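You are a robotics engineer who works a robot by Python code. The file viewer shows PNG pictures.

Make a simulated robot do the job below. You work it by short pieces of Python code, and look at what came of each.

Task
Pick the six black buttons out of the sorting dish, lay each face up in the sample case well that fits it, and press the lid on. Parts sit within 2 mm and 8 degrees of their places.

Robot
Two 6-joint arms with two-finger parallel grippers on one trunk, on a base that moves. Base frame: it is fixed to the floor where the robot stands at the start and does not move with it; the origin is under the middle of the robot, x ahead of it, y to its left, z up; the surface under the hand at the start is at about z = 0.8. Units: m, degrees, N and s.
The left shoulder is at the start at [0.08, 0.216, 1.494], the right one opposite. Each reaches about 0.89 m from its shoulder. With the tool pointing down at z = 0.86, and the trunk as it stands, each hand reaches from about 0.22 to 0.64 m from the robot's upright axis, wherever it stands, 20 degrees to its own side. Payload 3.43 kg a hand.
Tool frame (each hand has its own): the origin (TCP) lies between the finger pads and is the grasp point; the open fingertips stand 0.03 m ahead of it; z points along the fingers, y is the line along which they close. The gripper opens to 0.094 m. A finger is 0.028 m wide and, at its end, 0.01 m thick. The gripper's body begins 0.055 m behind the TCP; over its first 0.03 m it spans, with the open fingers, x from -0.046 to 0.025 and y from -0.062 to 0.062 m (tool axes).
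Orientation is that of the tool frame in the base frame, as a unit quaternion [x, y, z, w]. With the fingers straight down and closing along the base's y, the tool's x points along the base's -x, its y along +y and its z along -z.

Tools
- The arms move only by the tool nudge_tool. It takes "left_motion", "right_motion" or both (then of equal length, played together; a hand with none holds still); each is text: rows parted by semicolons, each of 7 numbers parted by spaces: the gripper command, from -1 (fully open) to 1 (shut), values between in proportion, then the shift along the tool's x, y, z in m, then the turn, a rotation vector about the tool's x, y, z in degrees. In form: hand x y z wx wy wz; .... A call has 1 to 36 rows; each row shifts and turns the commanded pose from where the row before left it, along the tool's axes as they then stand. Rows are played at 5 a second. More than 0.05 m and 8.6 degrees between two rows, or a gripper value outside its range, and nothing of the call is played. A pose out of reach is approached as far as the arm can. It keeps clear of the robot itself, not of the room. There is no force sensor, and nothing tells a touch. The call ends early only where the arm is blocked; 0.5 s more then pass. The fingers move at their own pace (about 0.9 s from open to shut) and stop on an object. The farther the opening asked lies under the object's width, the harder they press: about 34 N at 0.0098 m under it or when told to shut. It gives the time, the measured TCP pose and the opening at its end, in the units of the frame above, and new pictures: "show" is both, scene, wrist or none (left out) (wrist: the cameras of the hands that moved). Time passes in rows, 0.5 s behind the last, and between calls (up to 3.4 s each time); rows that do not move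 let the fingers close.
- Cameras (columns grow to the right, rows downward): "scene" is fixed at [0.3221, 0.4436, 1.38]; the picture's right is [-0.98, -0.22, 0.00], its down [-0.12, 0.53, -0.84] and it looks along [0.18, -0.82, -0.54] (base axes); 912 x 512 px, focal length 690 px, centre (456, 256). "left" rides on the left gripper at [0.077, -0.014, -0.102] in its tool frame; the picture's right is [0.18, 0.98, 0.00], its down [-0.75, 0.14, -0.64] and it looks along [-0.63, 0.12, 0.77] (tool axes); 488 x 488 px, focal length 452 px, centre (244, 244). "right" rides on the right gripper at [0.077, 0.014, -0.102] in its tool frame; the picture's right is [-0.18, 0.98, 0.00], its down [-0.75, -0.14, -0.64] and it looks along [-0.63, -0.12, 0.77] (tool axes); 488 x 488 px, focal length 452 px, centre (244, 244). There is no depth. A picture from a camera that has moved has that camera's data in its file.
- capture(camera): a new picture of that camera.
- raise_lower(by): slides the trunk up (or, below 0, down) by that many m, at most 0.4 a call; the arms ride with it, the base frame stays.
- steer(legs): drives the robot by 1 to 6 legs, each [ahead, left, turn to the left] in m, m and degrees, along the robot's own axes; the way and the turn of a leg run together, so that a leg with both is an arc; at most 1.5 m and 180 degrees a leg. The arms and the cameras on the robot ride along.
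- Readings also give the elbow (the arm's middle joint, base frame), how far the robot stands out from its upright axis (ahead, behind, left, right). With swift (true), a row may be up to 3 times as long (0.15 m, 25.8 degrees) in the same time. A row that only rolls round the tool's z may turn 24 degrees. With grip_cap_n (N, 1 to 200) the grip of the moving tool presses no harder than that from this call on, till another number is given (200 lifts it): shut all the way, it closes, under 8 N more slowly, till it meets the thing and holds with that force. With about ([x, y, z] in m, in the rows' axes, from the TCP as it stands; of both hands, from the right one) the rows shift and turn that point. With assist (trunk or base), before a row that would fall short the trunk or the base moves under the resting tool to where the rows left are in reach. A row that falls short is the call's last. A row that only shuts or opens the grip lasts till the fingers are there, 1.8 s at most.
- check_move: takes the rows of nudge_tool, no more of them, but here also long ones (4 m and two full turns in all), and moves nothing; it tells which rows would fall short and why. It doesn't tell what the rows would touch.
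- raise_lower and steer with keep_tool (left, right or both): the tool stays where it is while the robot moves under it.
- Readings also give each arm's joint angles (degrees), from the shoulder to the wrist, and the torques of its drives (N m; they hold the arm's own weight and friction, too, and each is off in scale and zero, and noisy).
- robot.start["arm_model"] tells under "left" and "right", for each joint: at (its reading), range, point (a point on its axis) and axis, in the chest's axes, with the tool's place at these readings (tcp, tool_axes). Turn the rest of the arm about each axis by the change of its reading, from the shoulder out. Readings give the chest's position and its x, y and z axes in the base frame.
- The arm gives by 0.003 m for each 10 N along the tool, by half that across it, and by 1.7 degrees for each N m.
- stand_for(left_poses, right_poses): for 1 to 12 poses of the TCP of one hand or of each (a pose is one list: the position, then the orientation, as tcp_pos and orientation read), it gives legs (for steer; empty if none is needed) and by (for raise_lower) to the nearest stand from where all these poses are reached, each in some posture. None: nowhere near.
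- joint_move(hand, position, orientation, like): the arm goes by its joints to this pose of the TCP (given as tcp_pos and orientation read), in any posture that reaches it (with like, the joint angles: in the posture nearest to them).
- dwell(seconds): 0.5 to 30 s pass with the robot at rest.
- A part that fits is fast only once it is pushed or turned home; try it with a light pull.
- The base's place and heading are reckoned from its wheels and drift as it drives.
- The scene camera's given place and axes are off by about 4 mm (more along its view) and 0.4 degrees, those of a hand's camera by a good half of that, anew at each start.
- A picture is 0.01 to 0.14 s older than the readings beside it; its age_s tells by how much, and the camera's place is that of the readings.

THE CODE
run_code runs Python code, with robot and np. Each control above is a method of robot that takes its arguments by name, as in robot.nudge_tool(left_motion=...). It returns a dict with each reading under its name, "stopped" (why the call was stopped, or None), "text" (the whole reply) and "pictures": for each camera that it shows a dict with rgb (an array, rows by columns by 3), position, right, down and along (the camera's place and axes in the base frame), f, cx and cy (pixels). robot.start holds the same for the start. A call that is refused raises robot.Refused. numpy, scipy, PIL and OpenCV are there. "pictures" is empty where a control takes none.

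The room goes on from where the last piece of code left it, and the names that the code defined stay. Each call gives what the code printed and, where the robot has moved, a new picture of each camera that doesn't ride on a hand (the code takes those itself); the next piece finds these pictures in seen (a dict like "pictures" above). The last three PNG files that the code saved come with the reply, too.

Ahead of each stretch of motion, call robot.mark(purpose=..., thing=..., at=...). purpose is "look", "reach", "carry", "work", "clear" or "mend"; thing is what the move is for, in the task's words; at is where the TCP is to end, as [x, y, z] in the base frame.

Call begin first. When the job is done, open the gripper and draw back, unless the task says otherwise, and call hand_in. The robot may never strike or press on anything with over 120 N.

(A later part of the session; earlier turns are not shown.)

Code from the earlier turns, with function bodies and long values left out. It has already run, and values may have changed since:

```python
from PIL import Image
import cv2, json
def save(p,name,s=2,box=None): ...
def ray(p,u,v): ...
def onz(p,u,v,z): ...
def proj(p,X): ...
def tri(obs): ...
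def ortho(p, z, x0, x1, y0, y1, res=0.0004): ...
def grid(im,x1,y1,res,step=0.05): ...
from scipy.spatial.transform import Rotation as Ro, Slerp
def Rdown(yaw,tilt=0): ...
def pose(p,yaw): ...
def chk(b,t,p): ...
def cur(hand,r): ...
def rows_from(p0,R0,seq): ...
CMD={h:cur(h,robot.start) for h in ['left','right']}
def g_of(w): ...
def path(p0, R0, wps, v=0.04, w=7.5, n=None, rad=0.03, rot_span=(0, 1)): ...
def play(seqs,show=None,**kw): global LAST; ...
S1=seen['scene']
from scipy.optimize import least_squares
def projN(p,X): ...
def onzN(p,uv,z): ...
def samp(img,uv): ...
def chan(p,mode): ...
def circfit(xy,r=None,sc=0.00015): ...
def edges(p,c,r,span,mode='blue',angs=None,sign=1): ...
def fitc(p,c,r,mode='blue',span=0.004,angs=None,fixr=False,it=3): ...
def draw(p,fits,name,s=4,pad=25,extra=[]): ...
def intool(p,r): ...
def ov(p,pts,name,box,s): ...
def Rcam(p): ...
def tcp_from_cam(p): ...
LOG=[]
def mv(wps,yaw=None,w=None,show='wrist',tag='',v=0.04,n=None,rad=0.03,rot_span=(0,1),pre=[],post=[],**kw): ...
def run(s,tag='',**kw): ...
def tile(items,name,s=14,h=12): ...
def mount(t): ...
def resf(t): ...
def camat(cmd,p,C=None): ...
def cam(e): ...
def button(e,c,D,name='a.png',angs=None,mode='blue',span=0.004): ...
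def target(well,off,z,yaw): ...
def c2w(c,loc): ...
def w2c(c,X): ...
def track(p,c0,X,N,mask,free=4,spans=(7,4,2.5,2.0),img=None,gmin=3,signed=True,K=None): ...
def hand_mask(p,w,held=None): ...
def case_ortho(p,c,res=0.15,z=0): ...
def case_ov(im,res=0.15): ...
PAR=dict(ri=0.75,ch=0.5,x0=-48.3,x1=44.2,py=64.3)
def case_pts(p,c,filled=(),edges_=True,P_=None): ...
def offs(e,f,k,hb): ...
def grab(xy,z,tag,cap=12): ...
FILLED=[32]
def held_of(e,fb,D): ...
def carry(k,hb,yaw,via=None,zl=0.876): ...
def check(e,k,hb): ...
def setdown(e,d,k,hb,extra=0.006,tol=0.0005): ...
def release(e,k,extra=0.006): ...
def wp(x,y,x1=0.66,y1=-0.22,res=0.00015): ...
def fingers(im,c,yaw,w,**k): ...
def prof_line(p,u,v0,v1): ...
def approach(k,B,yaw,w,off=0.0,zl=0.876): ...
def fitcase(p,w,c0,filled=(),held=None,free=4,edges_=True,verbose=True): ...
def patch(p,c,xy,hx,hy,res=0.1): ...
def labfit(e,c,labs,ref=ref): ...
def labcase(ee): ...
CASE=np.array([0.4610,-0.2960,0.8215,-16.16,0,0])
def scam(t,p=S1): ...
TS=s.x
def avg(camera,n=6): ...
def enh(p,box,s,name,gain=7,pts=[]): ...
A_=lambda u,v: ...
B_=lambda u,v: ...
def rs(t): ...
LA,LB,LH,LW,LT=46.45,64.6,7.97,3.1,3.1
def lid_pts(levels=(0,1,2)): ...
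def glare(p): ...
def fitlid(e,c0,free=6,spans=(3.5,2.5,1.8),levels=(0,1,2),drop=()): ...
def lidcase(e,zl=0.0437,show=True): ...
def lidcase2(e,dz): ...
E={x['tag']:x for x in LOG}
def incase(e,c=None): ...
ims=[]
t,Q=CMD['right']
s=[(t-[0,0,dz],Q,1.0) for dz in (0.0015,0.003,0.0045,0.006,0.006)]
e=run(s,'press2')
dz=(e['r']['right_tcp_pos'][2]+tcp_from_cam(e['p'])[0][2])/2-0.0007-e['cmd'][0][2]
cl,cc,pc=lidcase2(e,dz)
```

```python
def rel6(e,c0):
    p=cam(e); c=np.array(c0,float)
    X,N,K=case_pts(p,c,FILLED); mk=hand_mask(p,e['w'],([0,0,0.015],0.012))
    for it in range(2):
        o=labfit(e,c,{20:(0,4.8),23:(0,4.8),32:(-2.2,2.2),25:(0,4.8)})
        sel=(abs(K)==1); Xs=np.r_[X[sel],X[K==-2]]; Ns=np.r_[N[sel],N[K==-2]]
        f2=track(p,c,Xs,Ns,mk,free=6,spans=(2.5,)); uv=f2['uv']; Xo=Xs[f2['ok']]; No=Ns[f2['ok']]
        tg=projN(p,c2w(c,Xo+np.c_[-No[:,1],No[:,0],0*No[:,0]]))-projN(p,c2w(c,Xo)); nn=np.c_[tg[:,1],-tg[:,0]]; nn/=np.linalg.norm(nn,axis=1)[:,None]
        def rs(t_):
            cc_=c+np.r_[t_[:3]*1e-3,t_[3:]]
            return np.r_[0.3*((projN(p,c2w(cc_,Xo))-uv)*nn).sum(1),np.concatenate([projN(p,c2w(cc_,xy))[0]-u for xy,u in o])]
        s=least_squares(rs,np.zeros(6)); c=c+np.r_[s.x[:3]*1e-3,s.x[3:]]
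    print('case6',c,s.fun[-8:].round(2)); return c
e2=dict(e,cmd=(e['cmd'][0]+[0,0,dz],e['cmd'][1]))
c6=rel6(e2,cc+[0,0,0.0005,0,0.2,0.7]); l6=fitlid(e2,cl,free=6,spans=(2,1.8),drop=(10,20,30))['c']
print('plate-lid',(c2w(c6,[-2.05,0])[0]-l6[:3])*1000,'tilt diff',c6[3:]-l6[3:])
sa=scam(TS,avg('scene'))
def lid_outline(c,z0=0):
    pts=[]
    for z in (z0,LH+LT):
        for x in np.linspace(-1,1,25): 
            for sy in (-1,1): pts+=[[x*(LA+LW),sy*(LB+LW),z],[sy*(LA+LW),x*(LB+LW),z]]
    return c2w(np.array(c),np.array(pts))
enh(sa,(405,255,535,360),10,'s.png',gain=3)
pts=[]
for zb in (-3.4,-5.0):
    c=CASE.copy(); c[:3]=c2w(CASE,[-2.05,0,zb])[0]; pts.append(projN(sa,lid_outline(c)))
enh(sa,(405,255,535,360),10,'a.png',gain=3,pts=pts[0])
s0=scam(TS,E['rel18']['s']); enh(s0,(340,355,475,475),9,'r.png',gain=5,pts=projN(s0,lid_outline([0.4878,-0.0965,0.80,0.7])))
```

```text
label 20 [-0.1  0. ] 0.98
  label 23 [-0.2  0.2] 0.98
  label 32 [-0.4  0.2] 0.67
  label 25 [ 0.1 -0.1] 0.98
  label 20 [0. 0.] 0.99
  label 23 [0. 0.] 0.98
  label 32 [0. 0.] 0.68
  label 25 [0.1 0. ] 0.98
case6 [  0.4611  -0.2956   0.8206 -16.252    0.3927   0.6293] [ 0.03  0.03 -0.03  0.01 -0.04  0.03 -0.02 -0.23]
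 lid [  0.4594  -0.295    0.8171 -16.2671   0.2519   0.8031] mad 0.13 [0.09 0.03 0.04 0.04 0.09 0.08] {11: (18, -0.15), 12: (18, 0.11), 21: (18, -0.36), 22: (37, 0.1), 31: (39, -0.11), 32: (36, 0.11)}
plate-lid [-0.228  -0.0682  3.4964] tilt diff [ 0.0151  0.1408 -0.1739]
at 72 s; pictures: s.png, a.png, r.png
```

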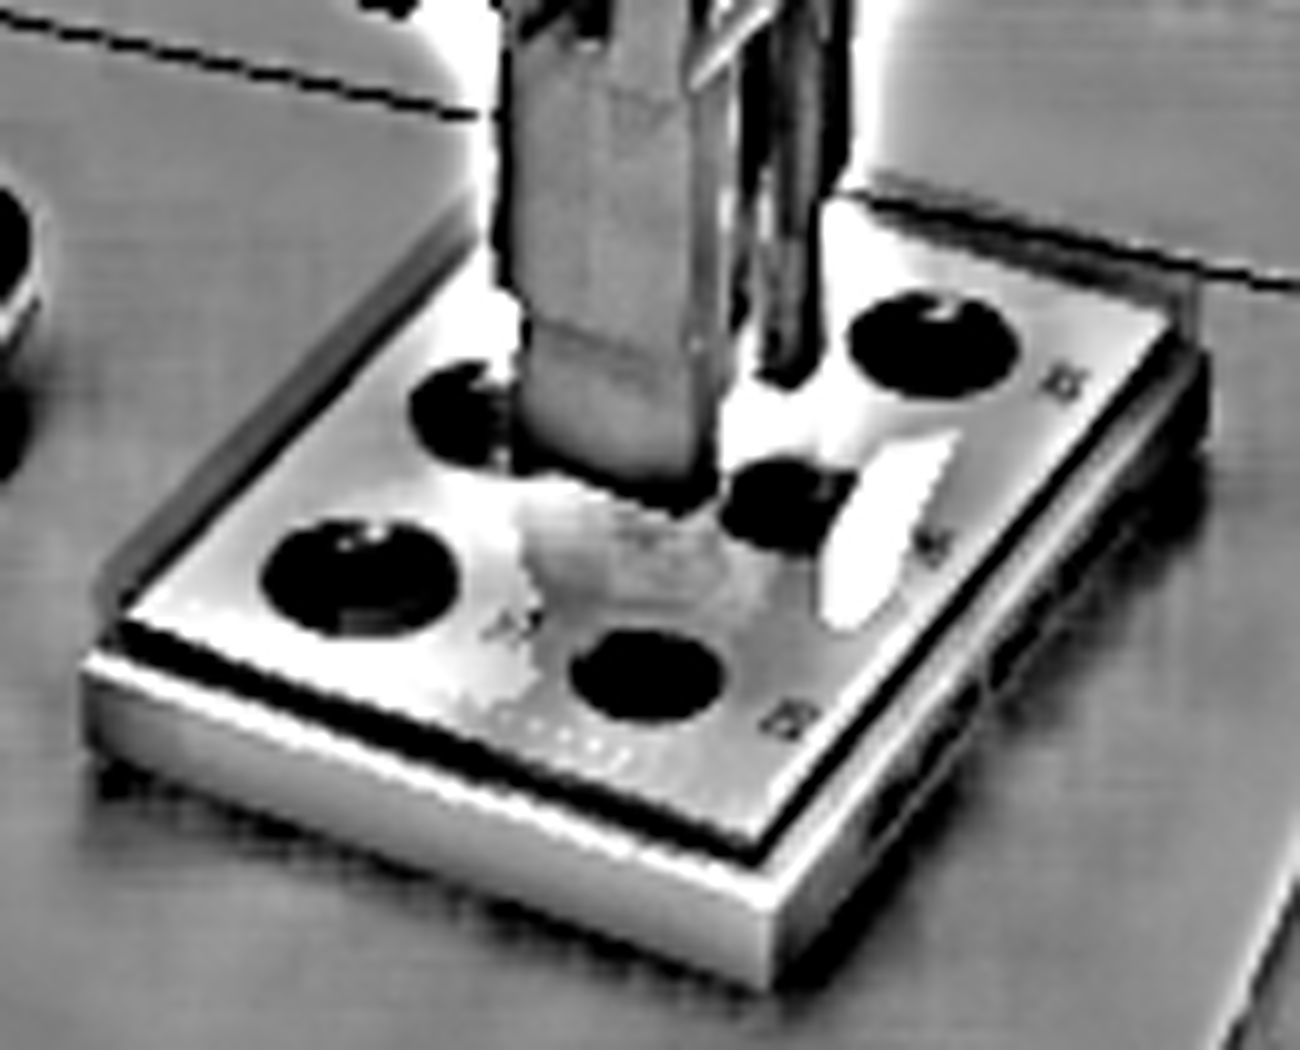

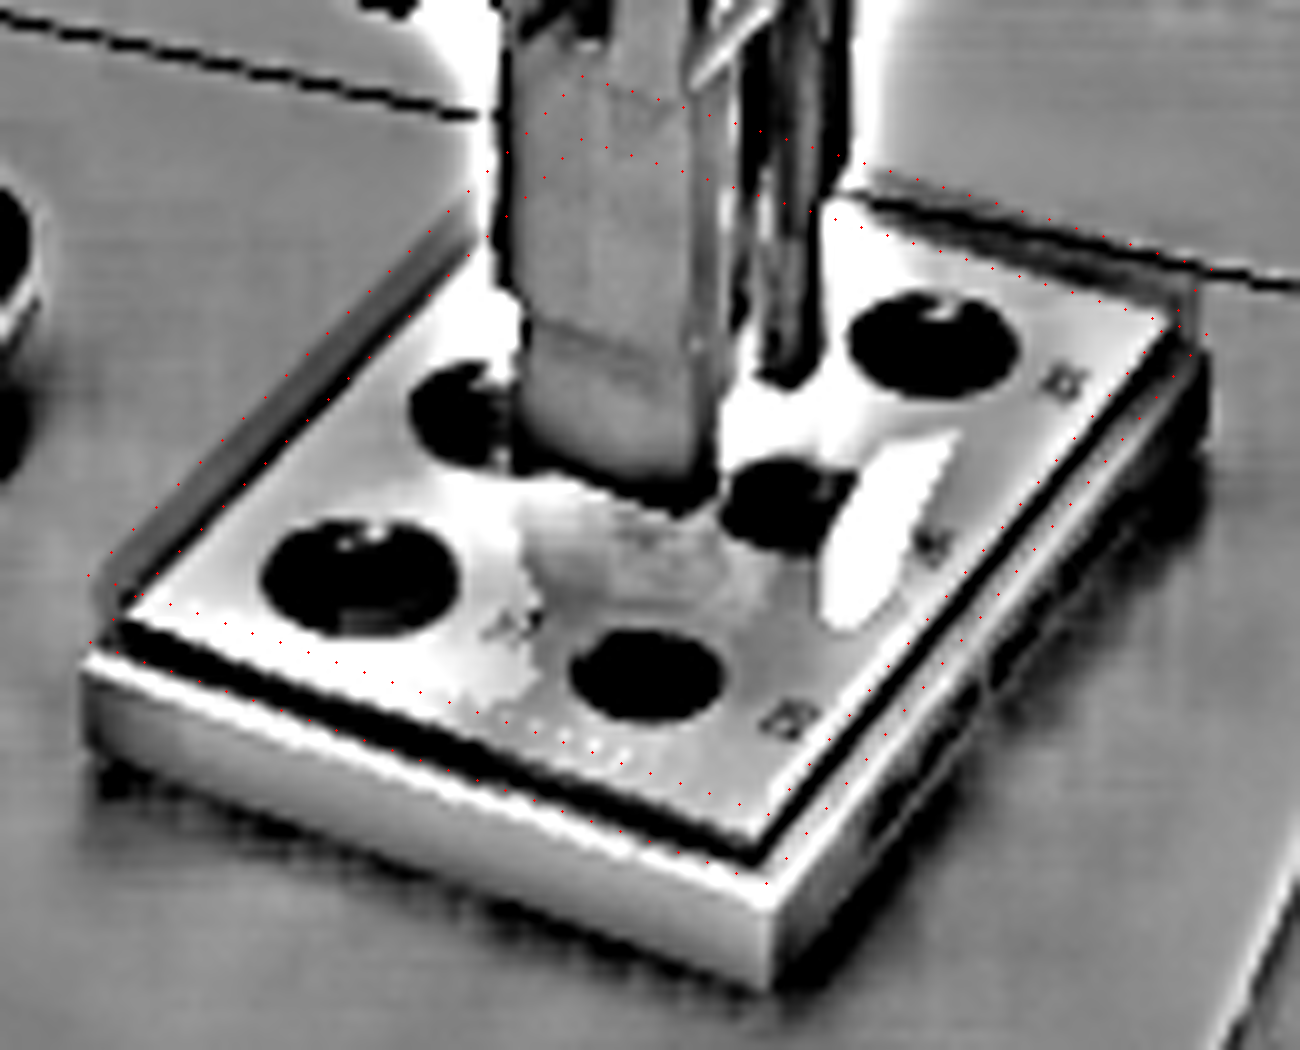

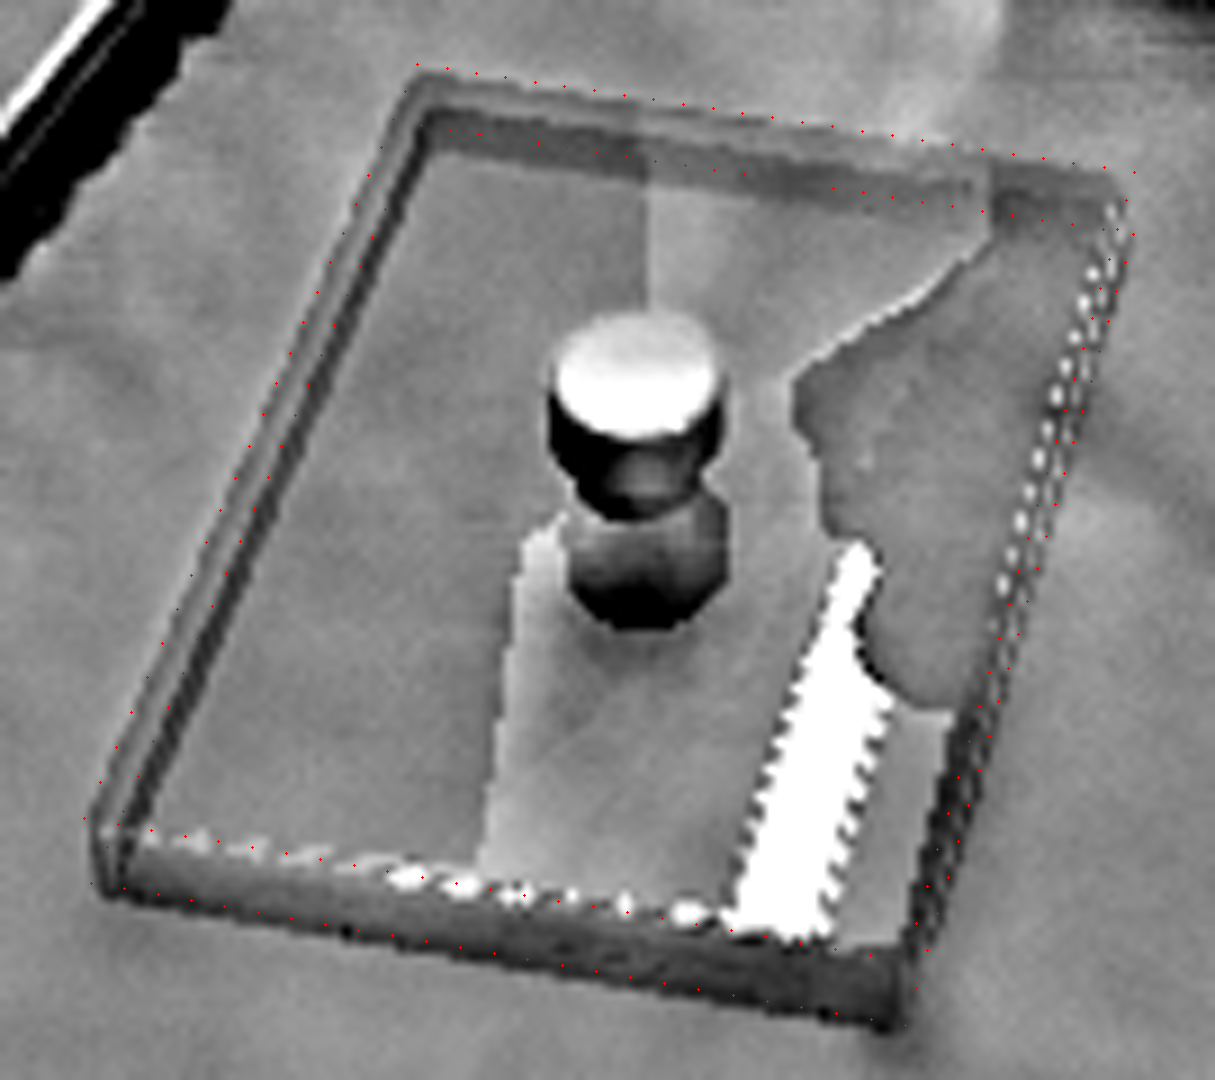

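```python
t,Q=CMD['right']; zs=np.linspace(t[2],0.8646,8)[1:]
robot.mark(purpose='work',thing='lid',at=[float(t[0]),float(t[1]),0.8646])
e=run([(np.r_[t[:2],z],Q,1.0) for z in zs]+[(np.r_[t[:2],zs[-1]],Q,1.0)],'pull'); e['p']=avg('right')
save(e['p'],'r.png',3,(0,0,488,330)); save(e['s'],'s.png',9,(405,250,535,360))
cl=fitlid(e,np.r_[e['cmd'][0]-[0,0,0.0435],-16.2],free=6,spans=(2.5,2,1.8),drop=(10,20,30))['c']
for z0 in (0.8245,):
    c6=rel6(e,np.array([0.4611,-0.2953,z0,-16.25,0.1,0.2])); print('plate-lid',(c2w(c6,[-2.05,0])[0]-cl[:3])*1000)
```

```text
right n 8 stopped None pos [ 0.4593 -0.295   0.8633] err mm [ 0.369  -0.1706 -1.3   ] rot err [-0.21  0.15  0.06] w 0.0204 t 74.0
 cam tcp [ 0.4591 -0.2935  0.8636] vs cmd mm [ 0.154   1.2814 -0.9829] [-0.14  0.14  0.13] tq [0.64, 5.81, -0.03, 9.37, 0.05, -0.04, -0.06]
 lid [  0.4594  -0.2951   0.8212 -16.1672   0.1462   0.0479] mad 0.13 [0.09 0.03 0.04 0.04 0.09 0.08] {11: (18, -0.2), 12: (18, 0.1), 21: (22, -0.27), 22: (39, 0.17), 31: (39, -0.1), 32: (36, 0.1)}
  label 20 [ 0.3 -0.3] 0.98
  label 23 [ 0.3 -0.3] 0.98
  label 32 [ 0.3 -0.3] 0.69
  label 25 [ 0.5 -0.3] 0.98
  label 20 [0. 0.] 0.99
  label 23 [0. 0.] 0.98
  label 32 [0. 0.] 0.68
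  label 25 [0.1 0. ] 0.98
case6 [  0.4613  -0.2957   0.8247 -16.2662   0.1543   0.0896] [ 0.    0.03 -0.05  0.02 -0.03  0.02  0.01 -0.23]
plate-lid [-0.1272 -0.0078  3.4615]
at 74 s; pictures: scene, r.png, s.png
```

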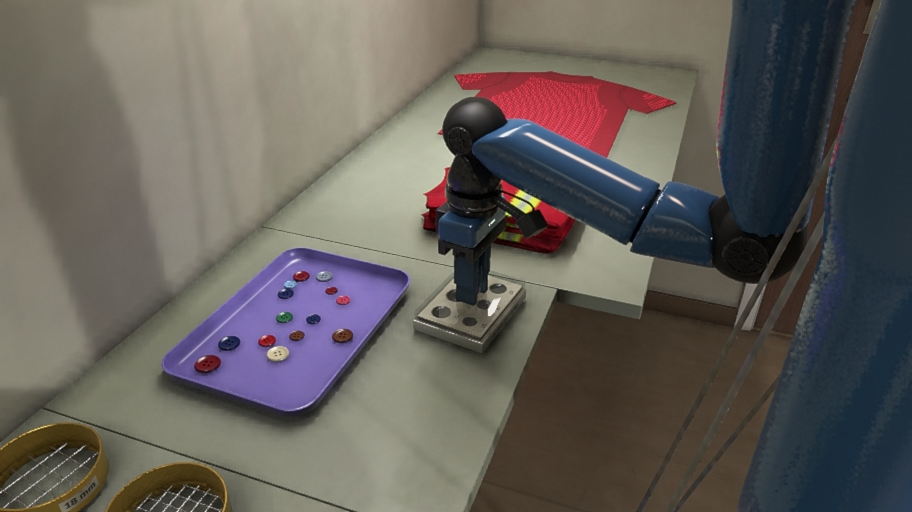

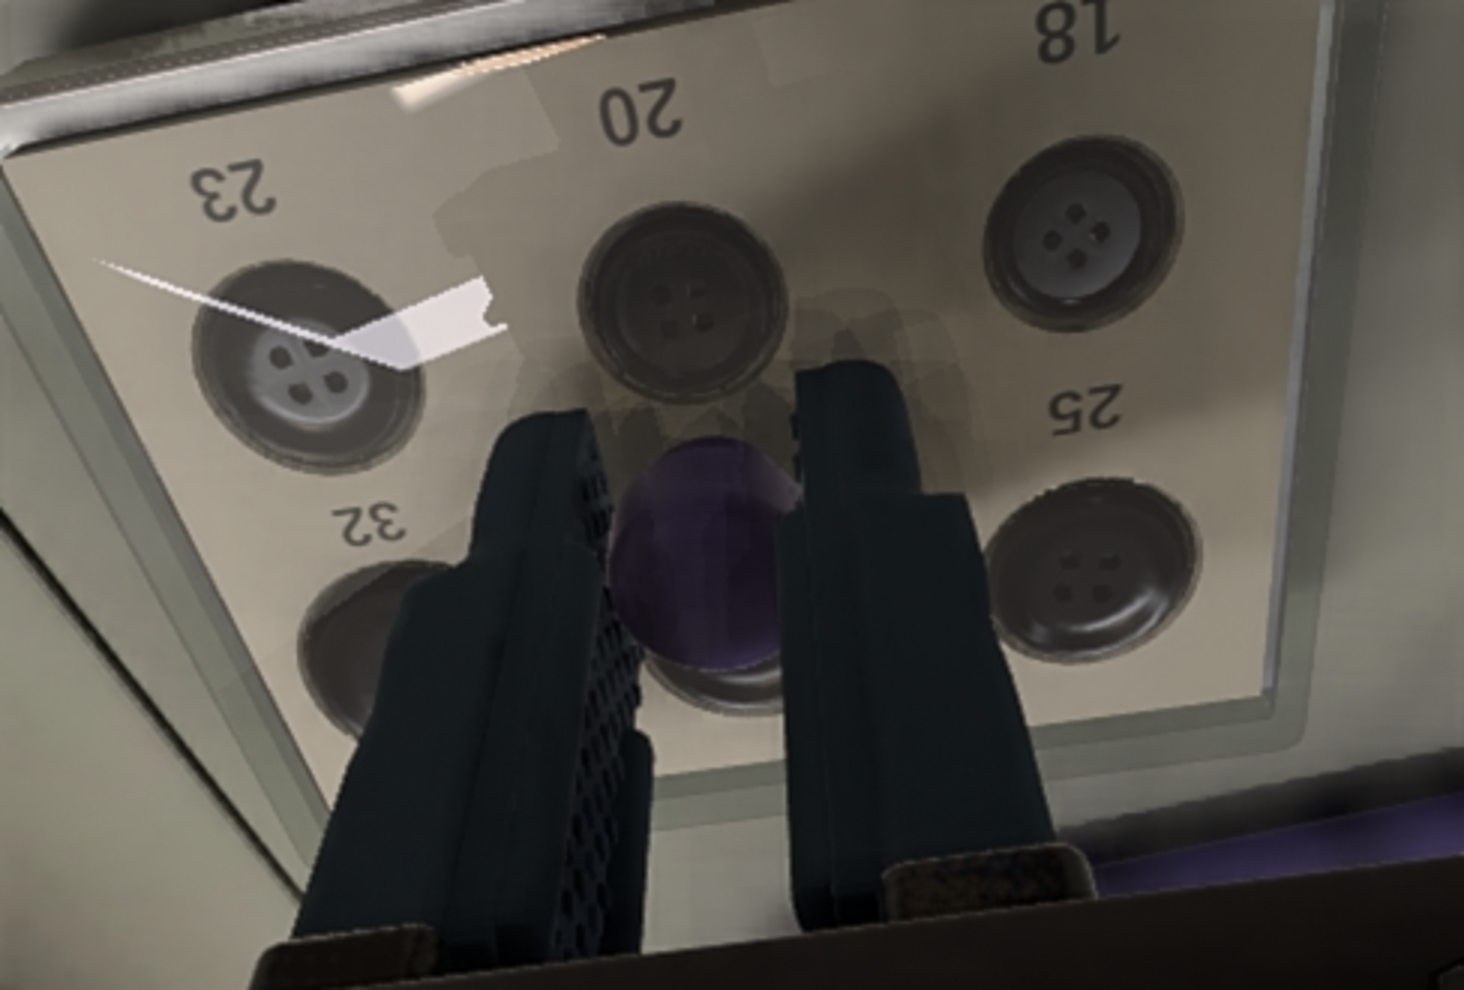

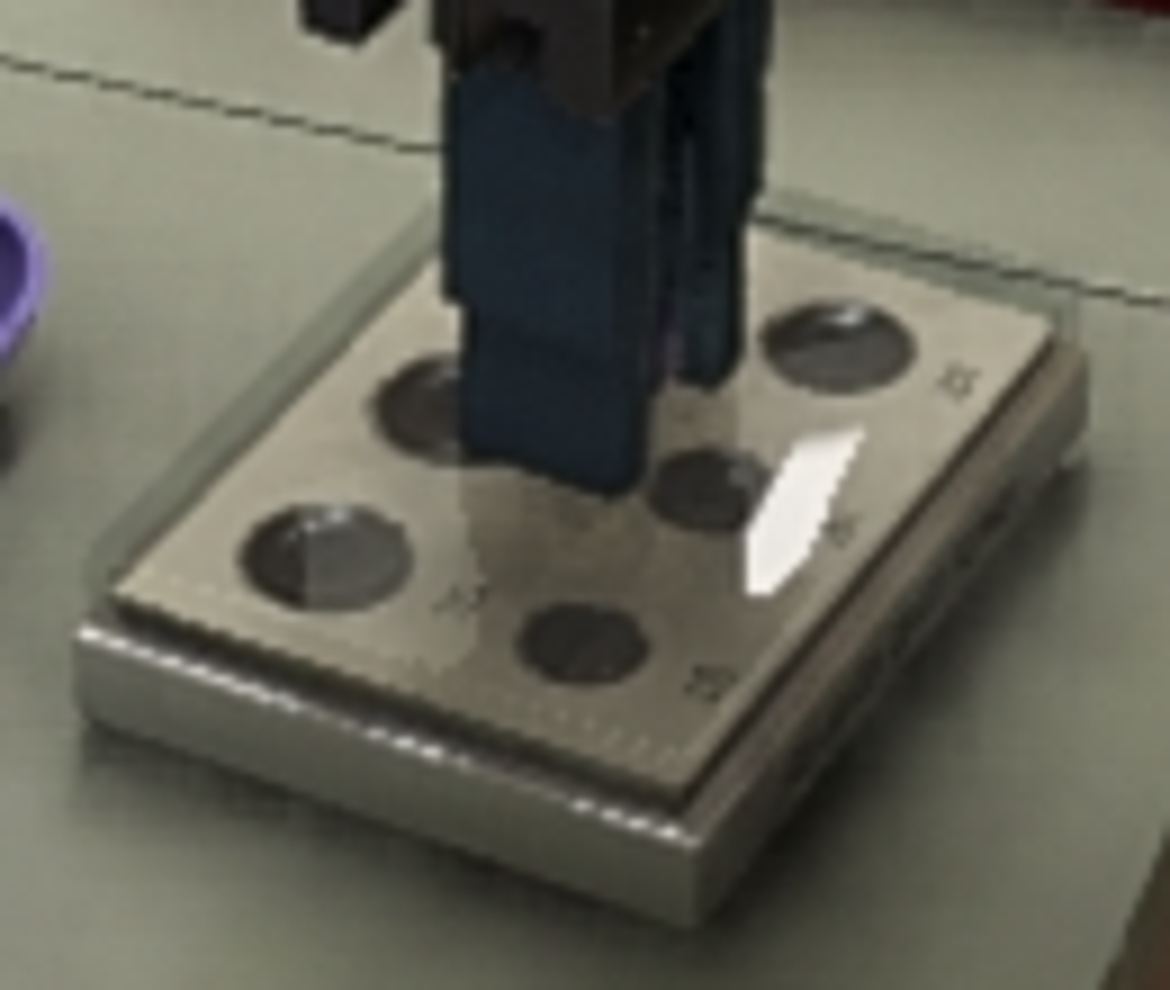

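```python
t,Q=CMD['right']
robot.mark(purpose='clear',thing='lid',at=[0.44,-0.30,0.925])
T=np.r_[t[:2],0.8606]; g=g_of(0.045)
s=[(np.r_[t[:2],0.8628],Q,1.0),(np.r_[t[:2],0.8612],Q,1.0),(T,Q,1.0),(T,Q,1.0),(T,Q,g)]
e=run(s,'rellid',grip_cap_n=200)
if e['w']>0.035:
    s=[(p_,q,g if i<2 else -1.0) for i,(p_,q) in enumerate(path(T,Q,[T+[0,0,0.04],(np.array([0.44,-0.30,0.925]),Q)],v=0.02,rad=0.02))]
    e=run(s,'clear')
save(e['p'],'r.png',2); sa=avg('scene'); save(sa,'s.png',9,(405,250,535,360))
Image.fromarray(np.hstack([ortho(S1,0.805,0.38,0.82,-0.42,0.0,0.0006),ortho(sa,0.805,0.38,0.82,-0.42,0.0,0.0006)])).save('a.png')
```

```text
right n 5 stopped None pos [ 0.4603 -0.2936  0.8624] err mm [1.369  1.2294 1.8   ] rot err [-0.36 -0.07 -0.05] w 0.0452 t 75.5
 cam tcp [ 0.46   -0.293   0.8625] vs cmd mm [1.1042 1.8708 1.9007] [-0.34 -0.07  0.09] tq [0.25, 3.1, -0.01, 7.11, -0.01, 0.03, -0.05]
right n 6 stopped None pos [ 0.4434 -0.3003  0.9205] err mm [ 3.4 -0.3 -4.5] rot err [ 0.1  -0.13  0.06] w 0.0936 t 77.1
 cam tcp [ 0.4434 -0.2984  0.92  ] vs cmd mm [ 3.3889  1.5868 -5.0176] [ 0.08 -0.19  0.17] tq [0.21, 3.81, -0.02, 6.87, -0.03, -0.04, -0.05]
at 77 s; pictures: scene, r.png, s.png, a.png
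```

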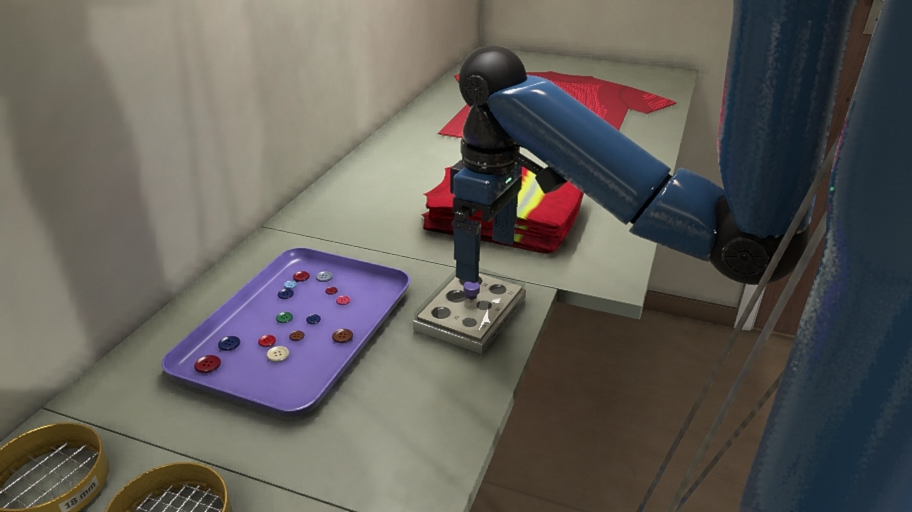

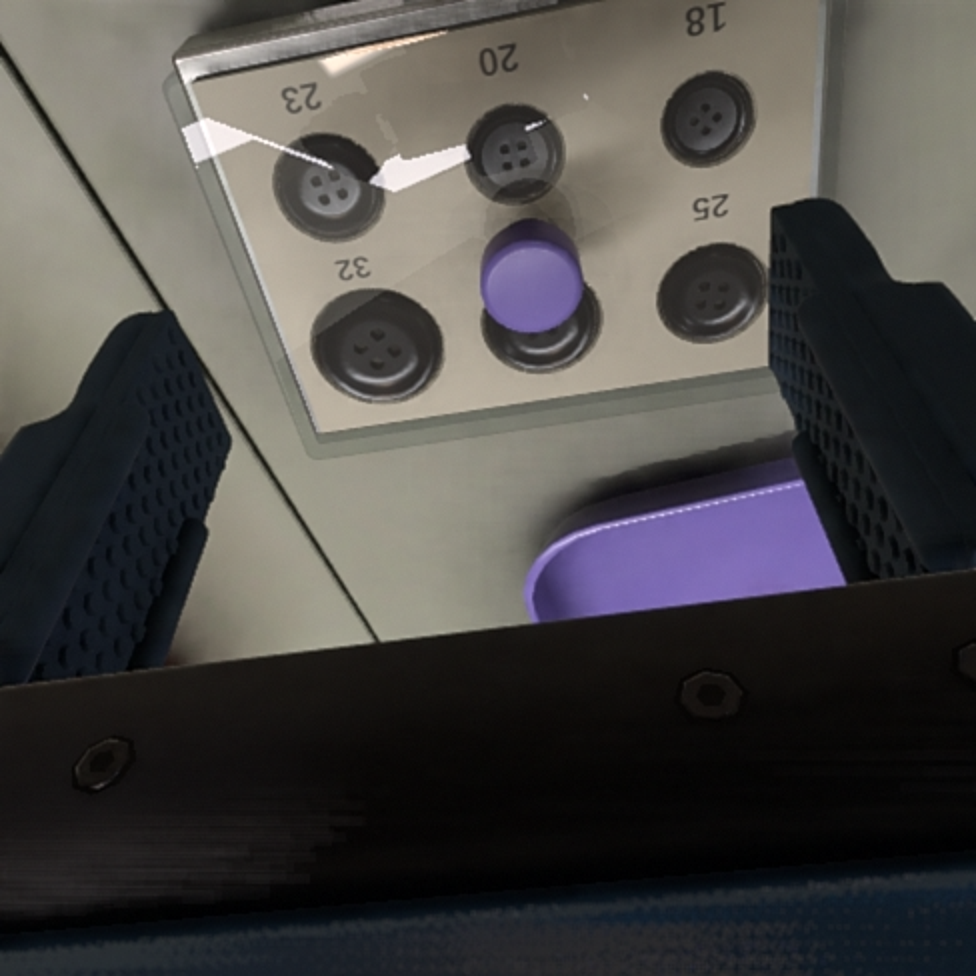

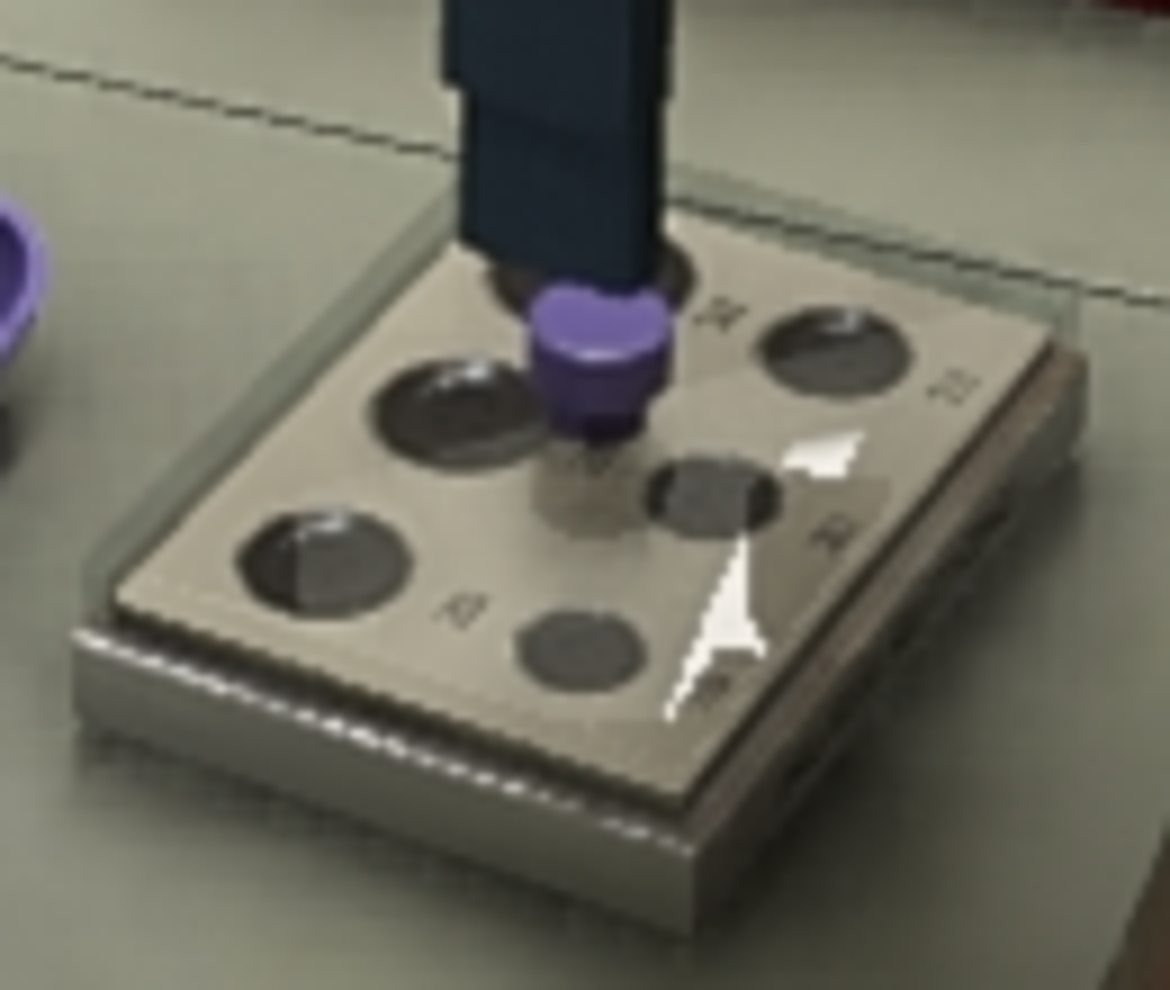

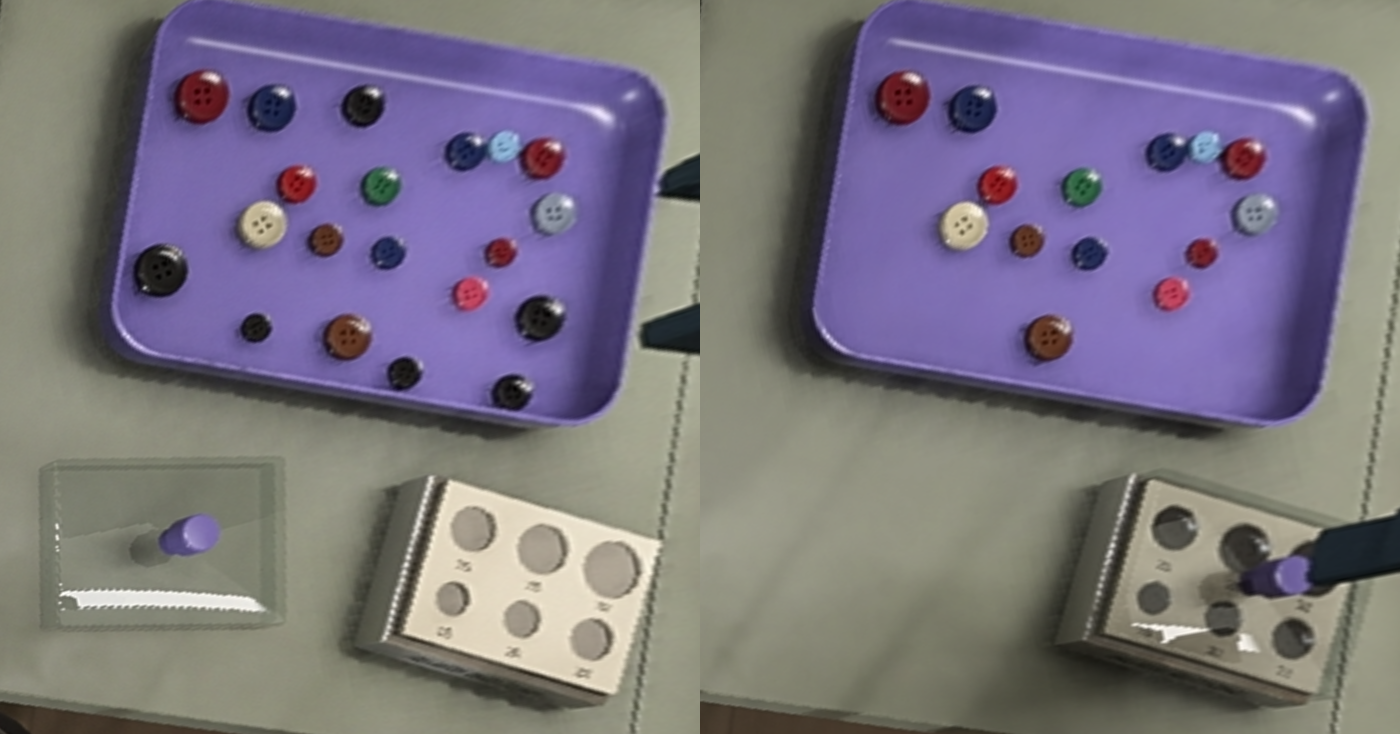

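Request:
hand_in()

```text
Handed in.
```

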